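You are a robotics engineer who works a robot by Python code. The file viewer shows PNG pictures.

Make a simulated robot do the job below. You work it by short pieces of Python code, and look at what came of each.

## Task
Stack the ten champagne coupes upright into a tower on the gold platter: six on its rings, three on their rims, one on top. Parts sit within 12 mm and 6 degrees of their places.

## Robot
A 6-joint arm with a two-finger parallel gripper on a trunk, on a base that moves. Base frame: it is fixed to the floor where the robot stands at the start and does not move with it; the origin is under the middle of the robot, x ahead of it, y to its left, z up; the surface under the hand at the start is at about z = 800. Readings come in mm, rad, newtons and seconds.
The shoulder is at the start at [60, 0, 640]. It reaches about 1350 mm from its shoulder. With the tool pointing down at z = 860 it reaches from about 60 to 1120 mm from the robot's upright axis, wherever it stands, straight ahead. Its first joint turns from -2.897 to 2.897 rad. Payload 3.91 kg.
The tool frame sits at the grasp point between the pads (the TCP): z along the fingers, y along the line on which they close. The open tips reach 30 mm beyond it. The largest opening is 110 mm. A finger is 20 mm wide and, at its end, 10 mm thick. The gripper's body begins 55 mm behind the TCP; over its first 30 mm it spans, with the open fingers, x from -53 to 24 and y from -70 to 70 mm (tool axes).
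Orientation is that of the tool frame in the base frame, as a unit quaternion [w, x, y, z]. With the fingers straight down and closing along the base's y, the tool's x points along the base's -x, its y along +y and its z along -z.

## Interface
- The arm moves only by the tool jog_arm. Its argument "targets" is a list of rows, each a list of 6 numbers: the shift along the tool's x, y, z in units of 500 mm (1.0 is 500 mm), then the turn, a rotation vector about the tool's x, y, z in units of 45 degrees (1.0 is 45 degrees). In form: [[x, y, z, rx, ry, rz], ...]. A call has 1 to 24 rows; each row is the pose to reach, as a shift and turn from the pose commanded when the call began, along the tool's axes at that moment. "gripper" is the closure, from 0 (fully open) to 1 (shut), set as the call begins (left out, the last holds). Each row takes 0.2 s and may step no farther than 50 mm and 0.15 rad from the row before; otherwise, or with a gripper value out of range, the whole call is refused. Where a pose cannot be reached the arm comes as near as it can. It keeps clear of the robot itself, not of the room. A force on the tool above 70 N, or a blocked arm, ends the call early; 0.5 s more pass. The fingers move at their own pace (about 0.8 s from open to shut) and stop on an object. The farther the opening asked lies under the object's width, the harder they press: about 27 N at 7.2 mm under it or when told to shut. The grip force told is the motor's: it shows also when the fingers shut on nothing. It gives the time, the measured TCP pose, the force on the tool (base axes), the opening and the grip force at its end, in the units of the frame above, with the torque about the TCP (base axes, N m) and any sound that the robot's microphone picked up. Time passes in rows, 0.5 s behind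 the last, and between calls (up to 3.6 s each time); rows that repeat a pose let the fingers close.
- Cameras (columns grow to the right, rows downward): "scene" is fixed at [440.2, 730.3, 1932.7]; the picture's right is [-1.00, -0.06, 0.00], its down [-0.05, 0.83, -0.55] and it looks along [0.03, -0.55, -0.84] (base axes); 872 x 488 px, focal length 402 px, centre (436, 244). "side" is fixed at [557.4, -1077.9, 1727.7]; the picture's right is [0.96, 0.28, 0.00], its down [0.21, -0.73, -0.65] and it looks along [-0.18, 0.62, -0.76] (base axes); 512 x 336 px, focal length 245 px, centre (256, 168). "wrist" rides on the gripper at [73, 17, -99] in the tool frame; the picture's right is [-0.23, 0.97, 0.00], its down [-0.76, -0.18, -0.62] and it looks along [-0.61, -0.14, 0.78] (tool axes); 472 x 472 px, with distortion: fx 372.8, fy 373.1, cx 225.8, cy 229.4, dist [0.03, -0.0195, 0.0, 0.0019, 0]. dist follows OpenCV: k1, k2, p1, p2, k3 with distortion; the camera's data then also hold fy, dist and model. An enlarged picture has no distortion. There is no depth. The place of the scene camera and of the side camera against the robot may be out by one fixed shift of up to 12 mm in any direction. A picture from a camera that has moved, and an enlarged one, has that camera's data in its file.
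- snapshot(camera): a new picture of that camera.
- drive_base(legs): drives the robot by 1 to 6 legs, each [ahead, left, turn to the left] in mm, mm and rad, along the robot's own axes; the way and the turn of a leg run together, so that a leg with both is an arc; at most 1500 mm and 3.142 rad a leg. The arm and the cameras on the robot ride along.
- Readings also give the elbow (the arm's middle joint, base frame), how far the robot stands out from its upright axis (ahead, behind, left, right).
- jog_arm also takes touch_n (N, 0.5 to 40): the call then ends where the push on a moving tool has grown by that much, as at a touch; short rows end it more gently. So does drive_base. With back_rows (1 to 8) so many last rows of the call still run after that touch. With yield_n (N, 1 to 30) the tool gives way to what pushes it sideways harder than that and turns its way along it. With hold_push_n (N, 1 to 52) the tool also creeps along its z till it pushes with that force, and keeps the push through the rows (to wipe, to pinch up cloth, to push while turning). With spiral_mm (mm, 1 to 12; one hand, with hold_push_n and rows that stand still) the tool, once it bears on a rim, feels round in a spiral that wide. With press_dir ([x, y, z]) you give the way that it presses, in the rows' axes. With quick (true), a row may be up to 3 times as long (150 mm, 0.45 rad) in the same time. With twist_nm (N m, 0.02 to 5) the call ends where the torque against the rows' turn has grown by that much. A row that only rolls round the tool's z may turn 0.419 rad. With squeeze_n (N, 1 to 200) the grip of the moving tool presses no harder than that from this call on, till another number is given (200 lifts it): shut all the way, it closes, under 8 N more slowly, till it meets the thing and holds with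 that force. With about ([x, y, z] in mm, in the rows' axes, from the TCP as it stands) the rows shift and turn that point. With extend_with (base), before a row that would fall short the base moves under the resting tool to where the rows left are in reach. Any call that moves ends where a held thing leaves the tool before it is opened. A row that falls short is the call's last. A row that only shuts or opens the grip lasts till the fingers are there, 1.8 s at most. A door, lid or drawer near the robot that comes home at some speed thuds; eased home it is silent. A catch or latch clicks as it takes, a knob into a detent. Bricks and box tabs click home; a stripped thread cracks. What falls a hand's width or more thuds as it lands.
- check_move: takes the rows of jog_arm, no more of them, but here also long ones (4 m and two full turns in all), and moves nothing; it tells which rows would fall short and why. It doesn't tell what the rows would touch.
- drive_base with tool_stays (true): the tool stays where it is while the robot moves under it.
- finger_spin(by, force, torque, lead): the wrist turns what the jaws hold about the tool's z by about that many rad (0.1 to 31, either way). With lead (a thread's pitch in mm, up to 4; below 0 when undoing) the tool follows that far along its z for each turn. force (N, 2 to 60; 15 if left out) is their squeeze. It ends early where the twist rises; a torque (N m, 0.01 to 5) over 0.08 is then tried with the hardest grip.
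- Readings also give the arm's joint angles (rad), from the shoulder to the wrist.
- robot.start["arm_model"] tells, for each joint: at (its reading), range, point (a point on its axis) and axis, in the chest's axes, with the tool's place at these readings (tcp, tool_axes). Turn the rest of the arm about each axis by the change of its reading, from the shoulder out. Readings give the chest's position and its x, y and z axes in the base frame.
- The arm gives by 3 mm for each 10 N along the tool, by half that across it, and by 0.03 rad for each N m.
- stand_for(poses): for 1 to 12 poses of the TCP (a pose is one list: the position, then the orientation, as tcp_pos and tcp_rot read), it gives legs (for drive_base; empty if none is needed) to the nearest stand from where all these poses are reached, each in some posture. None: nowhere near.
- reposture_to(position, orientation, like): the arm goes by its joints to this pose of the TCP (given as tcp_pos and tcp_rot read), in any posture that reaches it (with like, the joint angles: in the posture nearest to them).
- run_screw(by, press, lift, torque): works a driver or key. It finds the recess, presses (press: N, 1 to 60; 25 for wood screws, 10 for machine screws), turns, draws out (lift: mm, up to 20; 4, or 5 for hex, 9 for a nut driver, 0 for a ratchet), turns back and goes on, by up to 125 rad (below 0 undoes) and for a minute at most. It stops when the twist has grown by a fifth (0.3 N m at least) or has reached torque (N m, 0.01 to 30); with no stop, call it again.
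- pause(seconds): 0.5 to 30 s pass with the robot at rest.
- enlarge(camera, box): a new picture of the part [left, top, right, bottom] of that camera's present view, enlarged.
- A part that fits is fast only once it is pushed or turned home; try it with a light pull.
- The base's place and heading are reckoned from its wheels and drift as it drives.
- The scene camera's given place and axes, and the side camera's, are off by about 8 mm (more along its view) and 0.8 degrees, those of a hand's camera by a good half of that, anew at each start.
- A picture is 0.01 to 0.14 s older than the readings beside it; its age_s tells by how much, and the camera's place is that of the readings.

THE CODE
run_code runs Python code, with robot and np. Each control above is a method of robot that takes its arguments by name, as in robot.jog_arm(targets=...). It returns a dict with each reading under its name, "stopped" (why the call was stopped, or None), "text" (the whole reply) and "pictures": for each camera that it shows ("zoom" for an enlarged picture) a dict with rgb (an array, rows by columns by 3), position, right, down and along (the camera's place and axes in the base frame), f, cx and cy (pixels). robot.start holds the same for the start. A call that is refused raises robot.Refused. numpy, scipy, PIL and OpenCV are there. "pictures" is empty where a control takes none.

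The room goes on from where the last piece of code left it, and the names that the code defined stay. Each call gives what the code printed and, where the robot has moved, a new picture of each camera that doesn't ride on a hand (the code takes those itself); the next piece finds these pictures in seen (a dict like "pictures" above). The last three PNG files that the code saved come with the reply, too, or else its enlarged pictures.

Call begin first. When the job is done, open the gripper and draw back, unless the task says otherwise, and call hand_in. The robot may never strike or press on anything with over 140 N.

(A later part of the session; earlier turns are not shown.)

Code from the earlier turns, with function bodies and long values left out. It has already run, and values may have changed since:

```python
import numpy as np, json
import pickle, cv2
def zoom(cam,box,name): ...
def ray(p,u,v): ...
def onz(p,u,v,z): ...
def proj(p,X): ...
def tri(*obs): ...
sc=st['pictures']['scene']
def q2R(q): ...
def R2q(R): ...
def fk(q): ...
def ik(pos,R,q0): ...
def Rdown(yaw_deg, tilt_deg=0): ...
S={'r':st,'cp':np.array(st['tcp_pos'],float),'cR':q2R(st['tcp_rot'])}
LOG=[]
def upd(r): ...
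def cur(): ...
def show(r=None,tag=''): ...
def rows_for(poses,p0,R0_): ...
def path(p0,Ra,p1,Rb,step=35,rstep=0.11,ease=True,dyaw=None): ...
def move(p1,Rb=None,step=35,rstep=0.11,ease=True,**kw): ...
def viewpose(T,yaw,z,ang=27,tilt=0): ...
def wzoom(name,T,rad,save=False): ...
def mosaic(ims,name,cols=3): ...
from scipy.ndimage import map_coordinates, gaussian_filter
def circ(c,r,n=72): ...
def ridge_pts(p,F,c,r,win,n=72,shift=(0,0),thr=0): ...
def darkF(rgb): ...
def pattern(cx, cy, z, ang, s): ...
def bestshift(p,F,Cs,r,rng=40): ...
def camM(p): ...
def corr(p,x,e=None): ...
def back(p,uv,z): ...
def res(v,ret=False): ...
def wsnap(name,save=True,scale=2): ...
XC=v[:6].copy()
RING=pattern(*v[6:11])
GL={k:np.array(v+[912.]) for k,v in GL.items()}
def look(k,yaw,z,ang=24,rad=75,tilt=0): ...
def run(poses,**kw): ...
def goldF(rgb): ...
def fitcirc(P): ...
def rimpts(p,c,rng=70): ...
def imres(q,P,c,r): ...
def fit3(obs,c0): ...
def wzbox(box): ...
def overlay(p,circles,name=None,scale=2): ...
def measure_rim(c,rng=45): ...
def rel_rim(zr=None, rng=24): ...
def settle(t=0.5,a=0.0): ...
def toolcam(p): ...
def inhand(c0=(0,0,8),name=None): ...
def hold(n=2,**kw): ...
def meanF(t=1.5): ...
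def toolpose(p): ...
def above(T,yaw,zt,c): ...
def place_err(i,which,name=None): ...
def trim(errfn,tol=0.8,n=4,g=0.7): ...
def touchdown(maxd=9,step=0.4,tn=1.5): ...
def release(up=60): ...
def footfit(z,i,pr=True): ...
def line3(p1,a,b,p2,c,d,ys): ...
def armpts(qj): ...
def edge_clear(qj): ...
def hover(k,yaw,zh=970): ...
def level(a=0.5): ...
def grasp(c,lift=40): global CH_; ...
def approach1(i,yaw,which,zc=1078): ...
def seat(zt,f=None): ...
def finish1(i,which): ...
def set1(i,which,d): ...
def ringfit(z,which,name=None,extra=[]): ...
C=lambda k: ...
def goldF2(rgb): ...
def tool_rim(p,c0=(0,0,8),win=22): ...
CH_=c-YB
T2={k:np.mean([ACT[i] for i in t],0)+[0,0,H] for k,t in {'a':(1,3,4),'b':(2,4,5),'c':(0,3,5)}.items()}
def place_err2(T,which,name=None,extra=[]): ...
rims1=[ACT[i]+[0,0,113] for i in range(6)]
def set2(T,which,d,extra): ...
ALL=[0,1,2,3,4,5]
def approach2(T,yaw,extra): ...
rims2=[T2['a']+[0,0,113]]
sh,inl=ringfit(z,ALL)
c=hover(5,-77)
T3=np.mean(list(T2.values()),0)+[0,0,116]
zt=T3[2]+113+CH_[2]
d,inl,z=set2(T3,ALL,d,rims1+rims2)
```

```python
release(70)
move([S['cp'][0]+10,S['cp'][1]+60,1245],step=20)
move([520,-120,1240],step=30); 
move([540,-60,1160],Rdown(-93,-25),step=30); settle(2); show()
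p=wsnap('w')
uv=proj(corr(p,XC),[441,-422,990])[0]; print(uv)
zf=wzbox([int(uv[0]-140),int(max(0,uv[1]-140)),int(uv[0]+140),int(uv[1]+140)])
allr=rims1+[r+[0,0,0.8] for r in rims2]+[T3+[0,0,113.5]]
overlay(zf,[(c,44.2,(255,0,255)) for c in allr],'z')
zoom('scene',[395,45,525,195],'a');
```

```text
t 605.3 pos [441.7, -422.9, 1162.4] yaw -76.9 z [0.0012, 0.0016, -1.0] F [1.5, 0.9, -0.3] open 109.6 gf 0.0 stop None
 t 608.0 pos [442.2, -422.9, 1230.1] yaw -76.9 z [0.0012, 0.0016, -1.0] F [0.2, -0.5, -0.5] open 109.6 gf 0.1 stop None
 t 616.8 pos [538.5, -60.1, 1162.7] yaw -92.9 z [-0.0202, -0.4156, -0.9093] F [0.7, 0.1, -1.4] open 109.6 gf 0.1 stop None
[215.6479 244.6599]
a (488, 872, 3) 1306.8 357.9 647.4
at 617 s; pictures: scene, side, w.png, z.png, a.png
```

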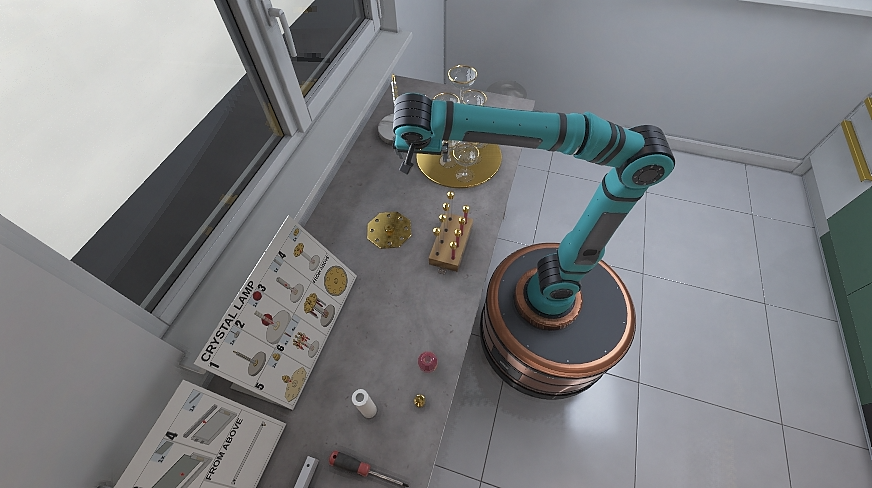

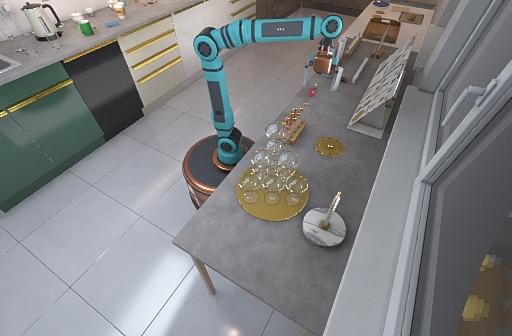

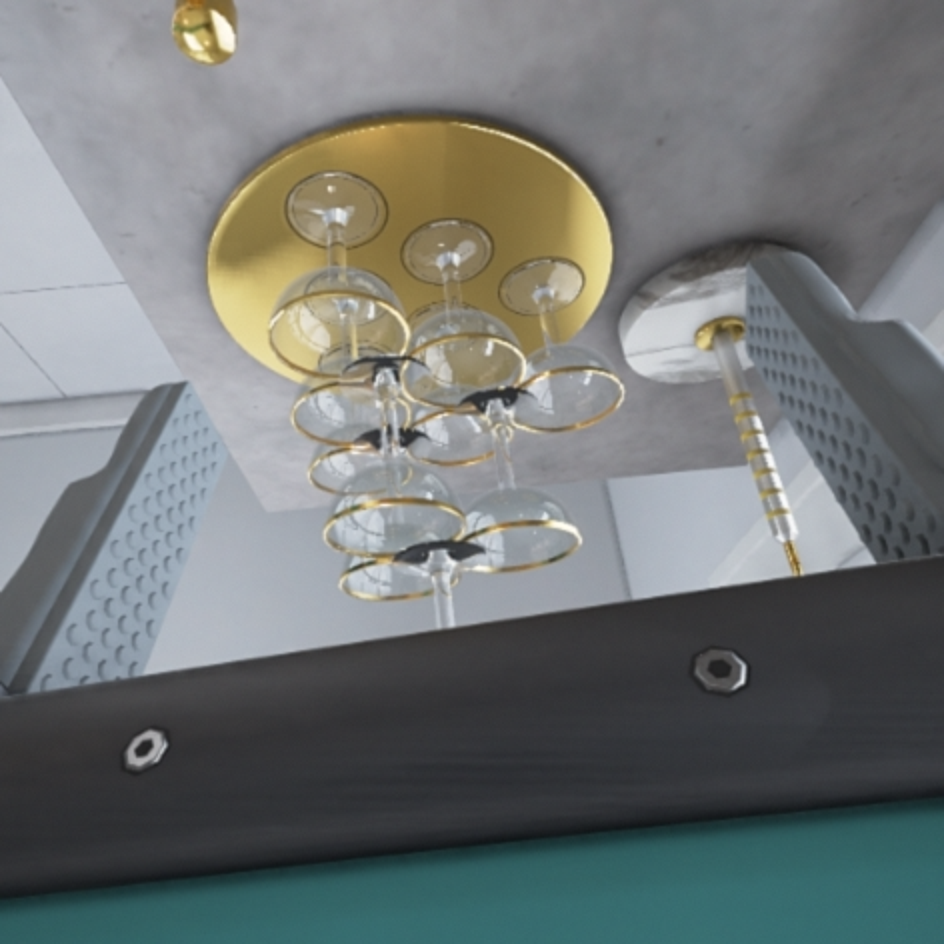

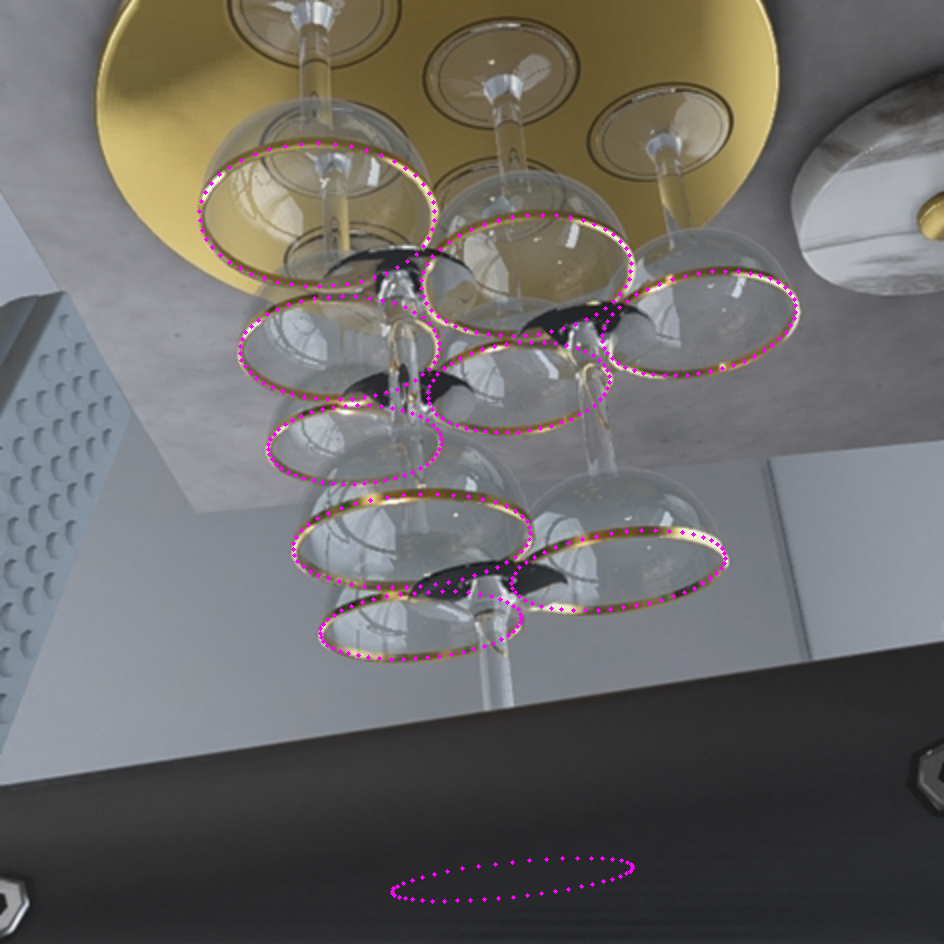

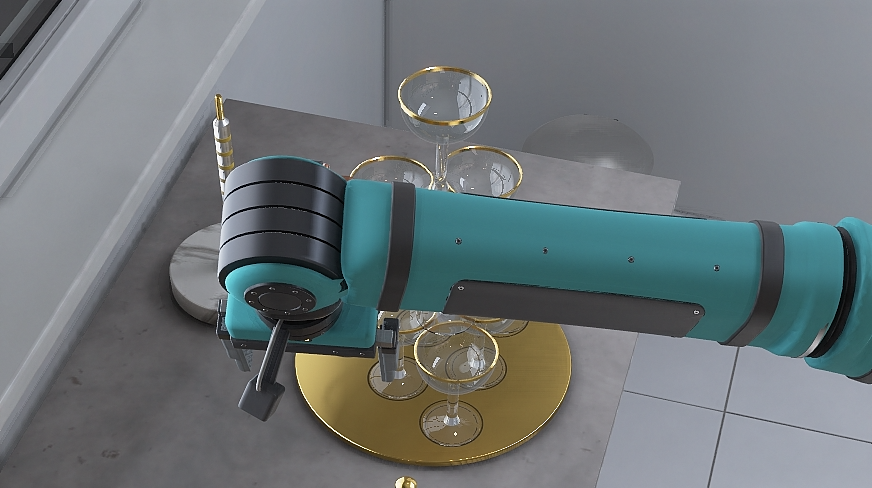

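```python
move([540,-40,1270],Rdown(-93,-35),step=30); settle(1); show()
p=wsnap('w',False); uv=proj(corr(p,XC),[441,-422,1010])[0]
box=[int(uv[0]-150),int(max(0,uv[1]-150)),int(uv[0]+150),int(uv[1]+150)]
za=wzbox(box); r=settle(20); zb=wzbox(box)
print([x for x in r['text'].split('\n') if 'sound' in x or 'hear' in x])
overlay(zb,[(c,44.2,(255,0,255)) for c in allr],'z')
g=lambda p:cv2.cvtColor(p['rgb'],cv2.COLOR_RGB2GRAY).astype(np.float32)
print('change over 20 s: 99.9th pct',np.percentile(abs(gaussian_filter(g(za)-g(zb),1)),99.9))
move([560,60,1200],Rdown(-60),step=35); settle(1); show()
s1=robot.snapshot(camera='scene')['pictures']['scene']; 
mosaic([sc['rgb'][:,150:620],s1['rgb'][:,150:620]],'m',2)
zoom('side',[215,110,335,230],'a')
print(set(x for l in LOG for x in l['text'].split('\n') if any(w in x for w in('sound','hear','thud','click','microphone'))))
```

```text
t 619.5 pos [537.9, -42.0, 1271.6] yaw -92.7 z [-0.0315, -0.568, -0.8224] F [0.1, 0.4, -0.2] open 109.6 gf 0.0 stop None
[]
change over 20 s: 99.9th pct 12.068754
 t 643.5 pos [557.5, 60.0, 1201.0] yaw -59.7 z [-0.0017, 0.001, -1.0] F [-0.6, -0.1, 0.3] open 109.6 gf 0.1 stop None
a (336, 512, 3) 687.3 202.8 162.4
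set()
at 643 s; pictures: scene, side, z.png, m.png, a.png
```

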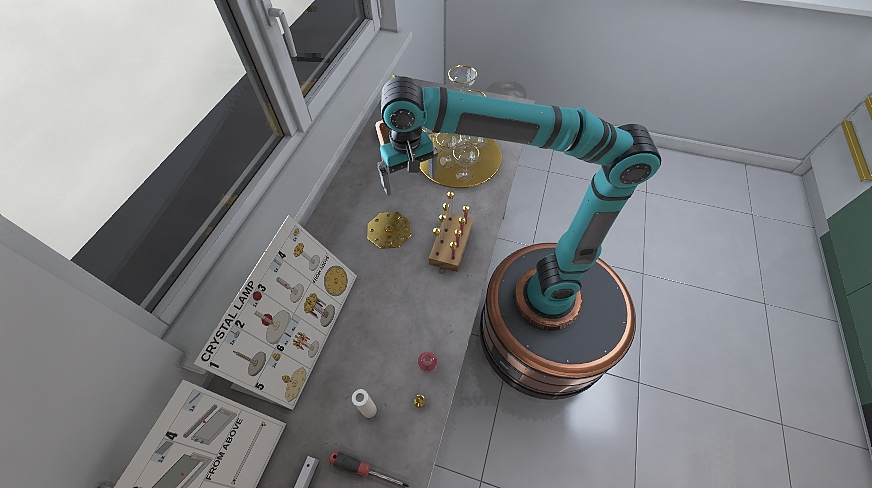

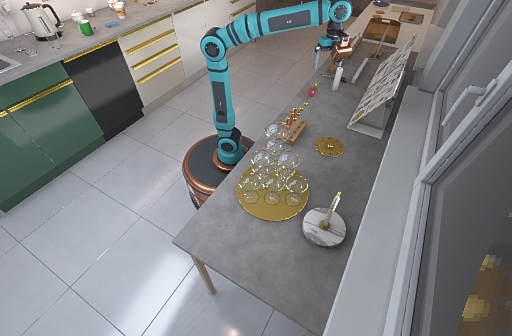

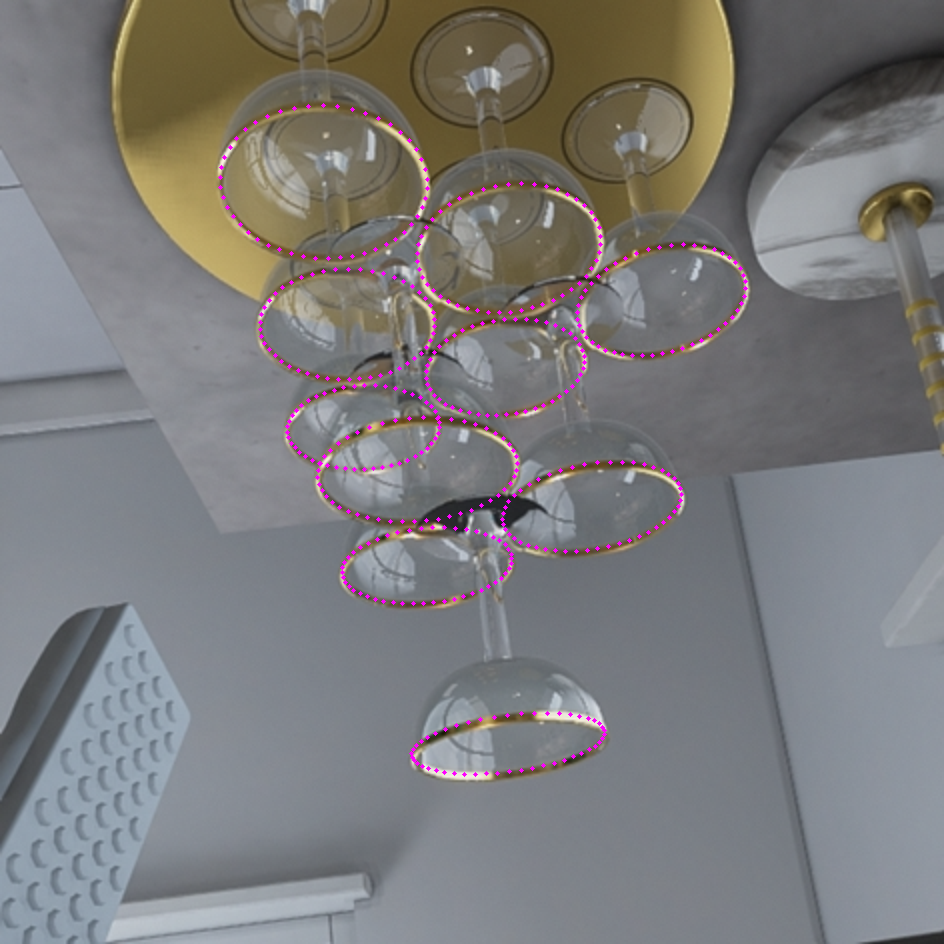

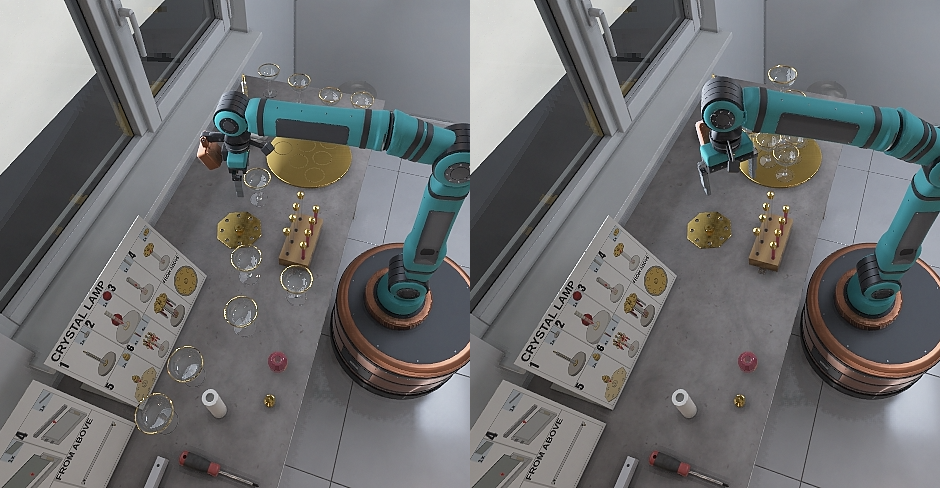

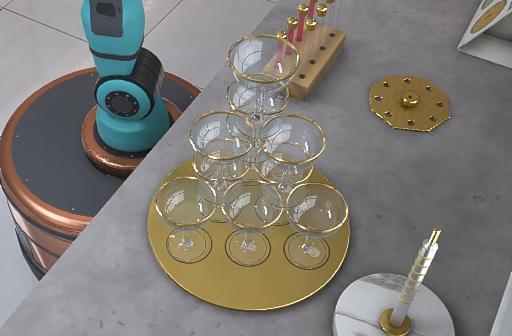

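Request:
hand_in()

```text
Handed in.
```

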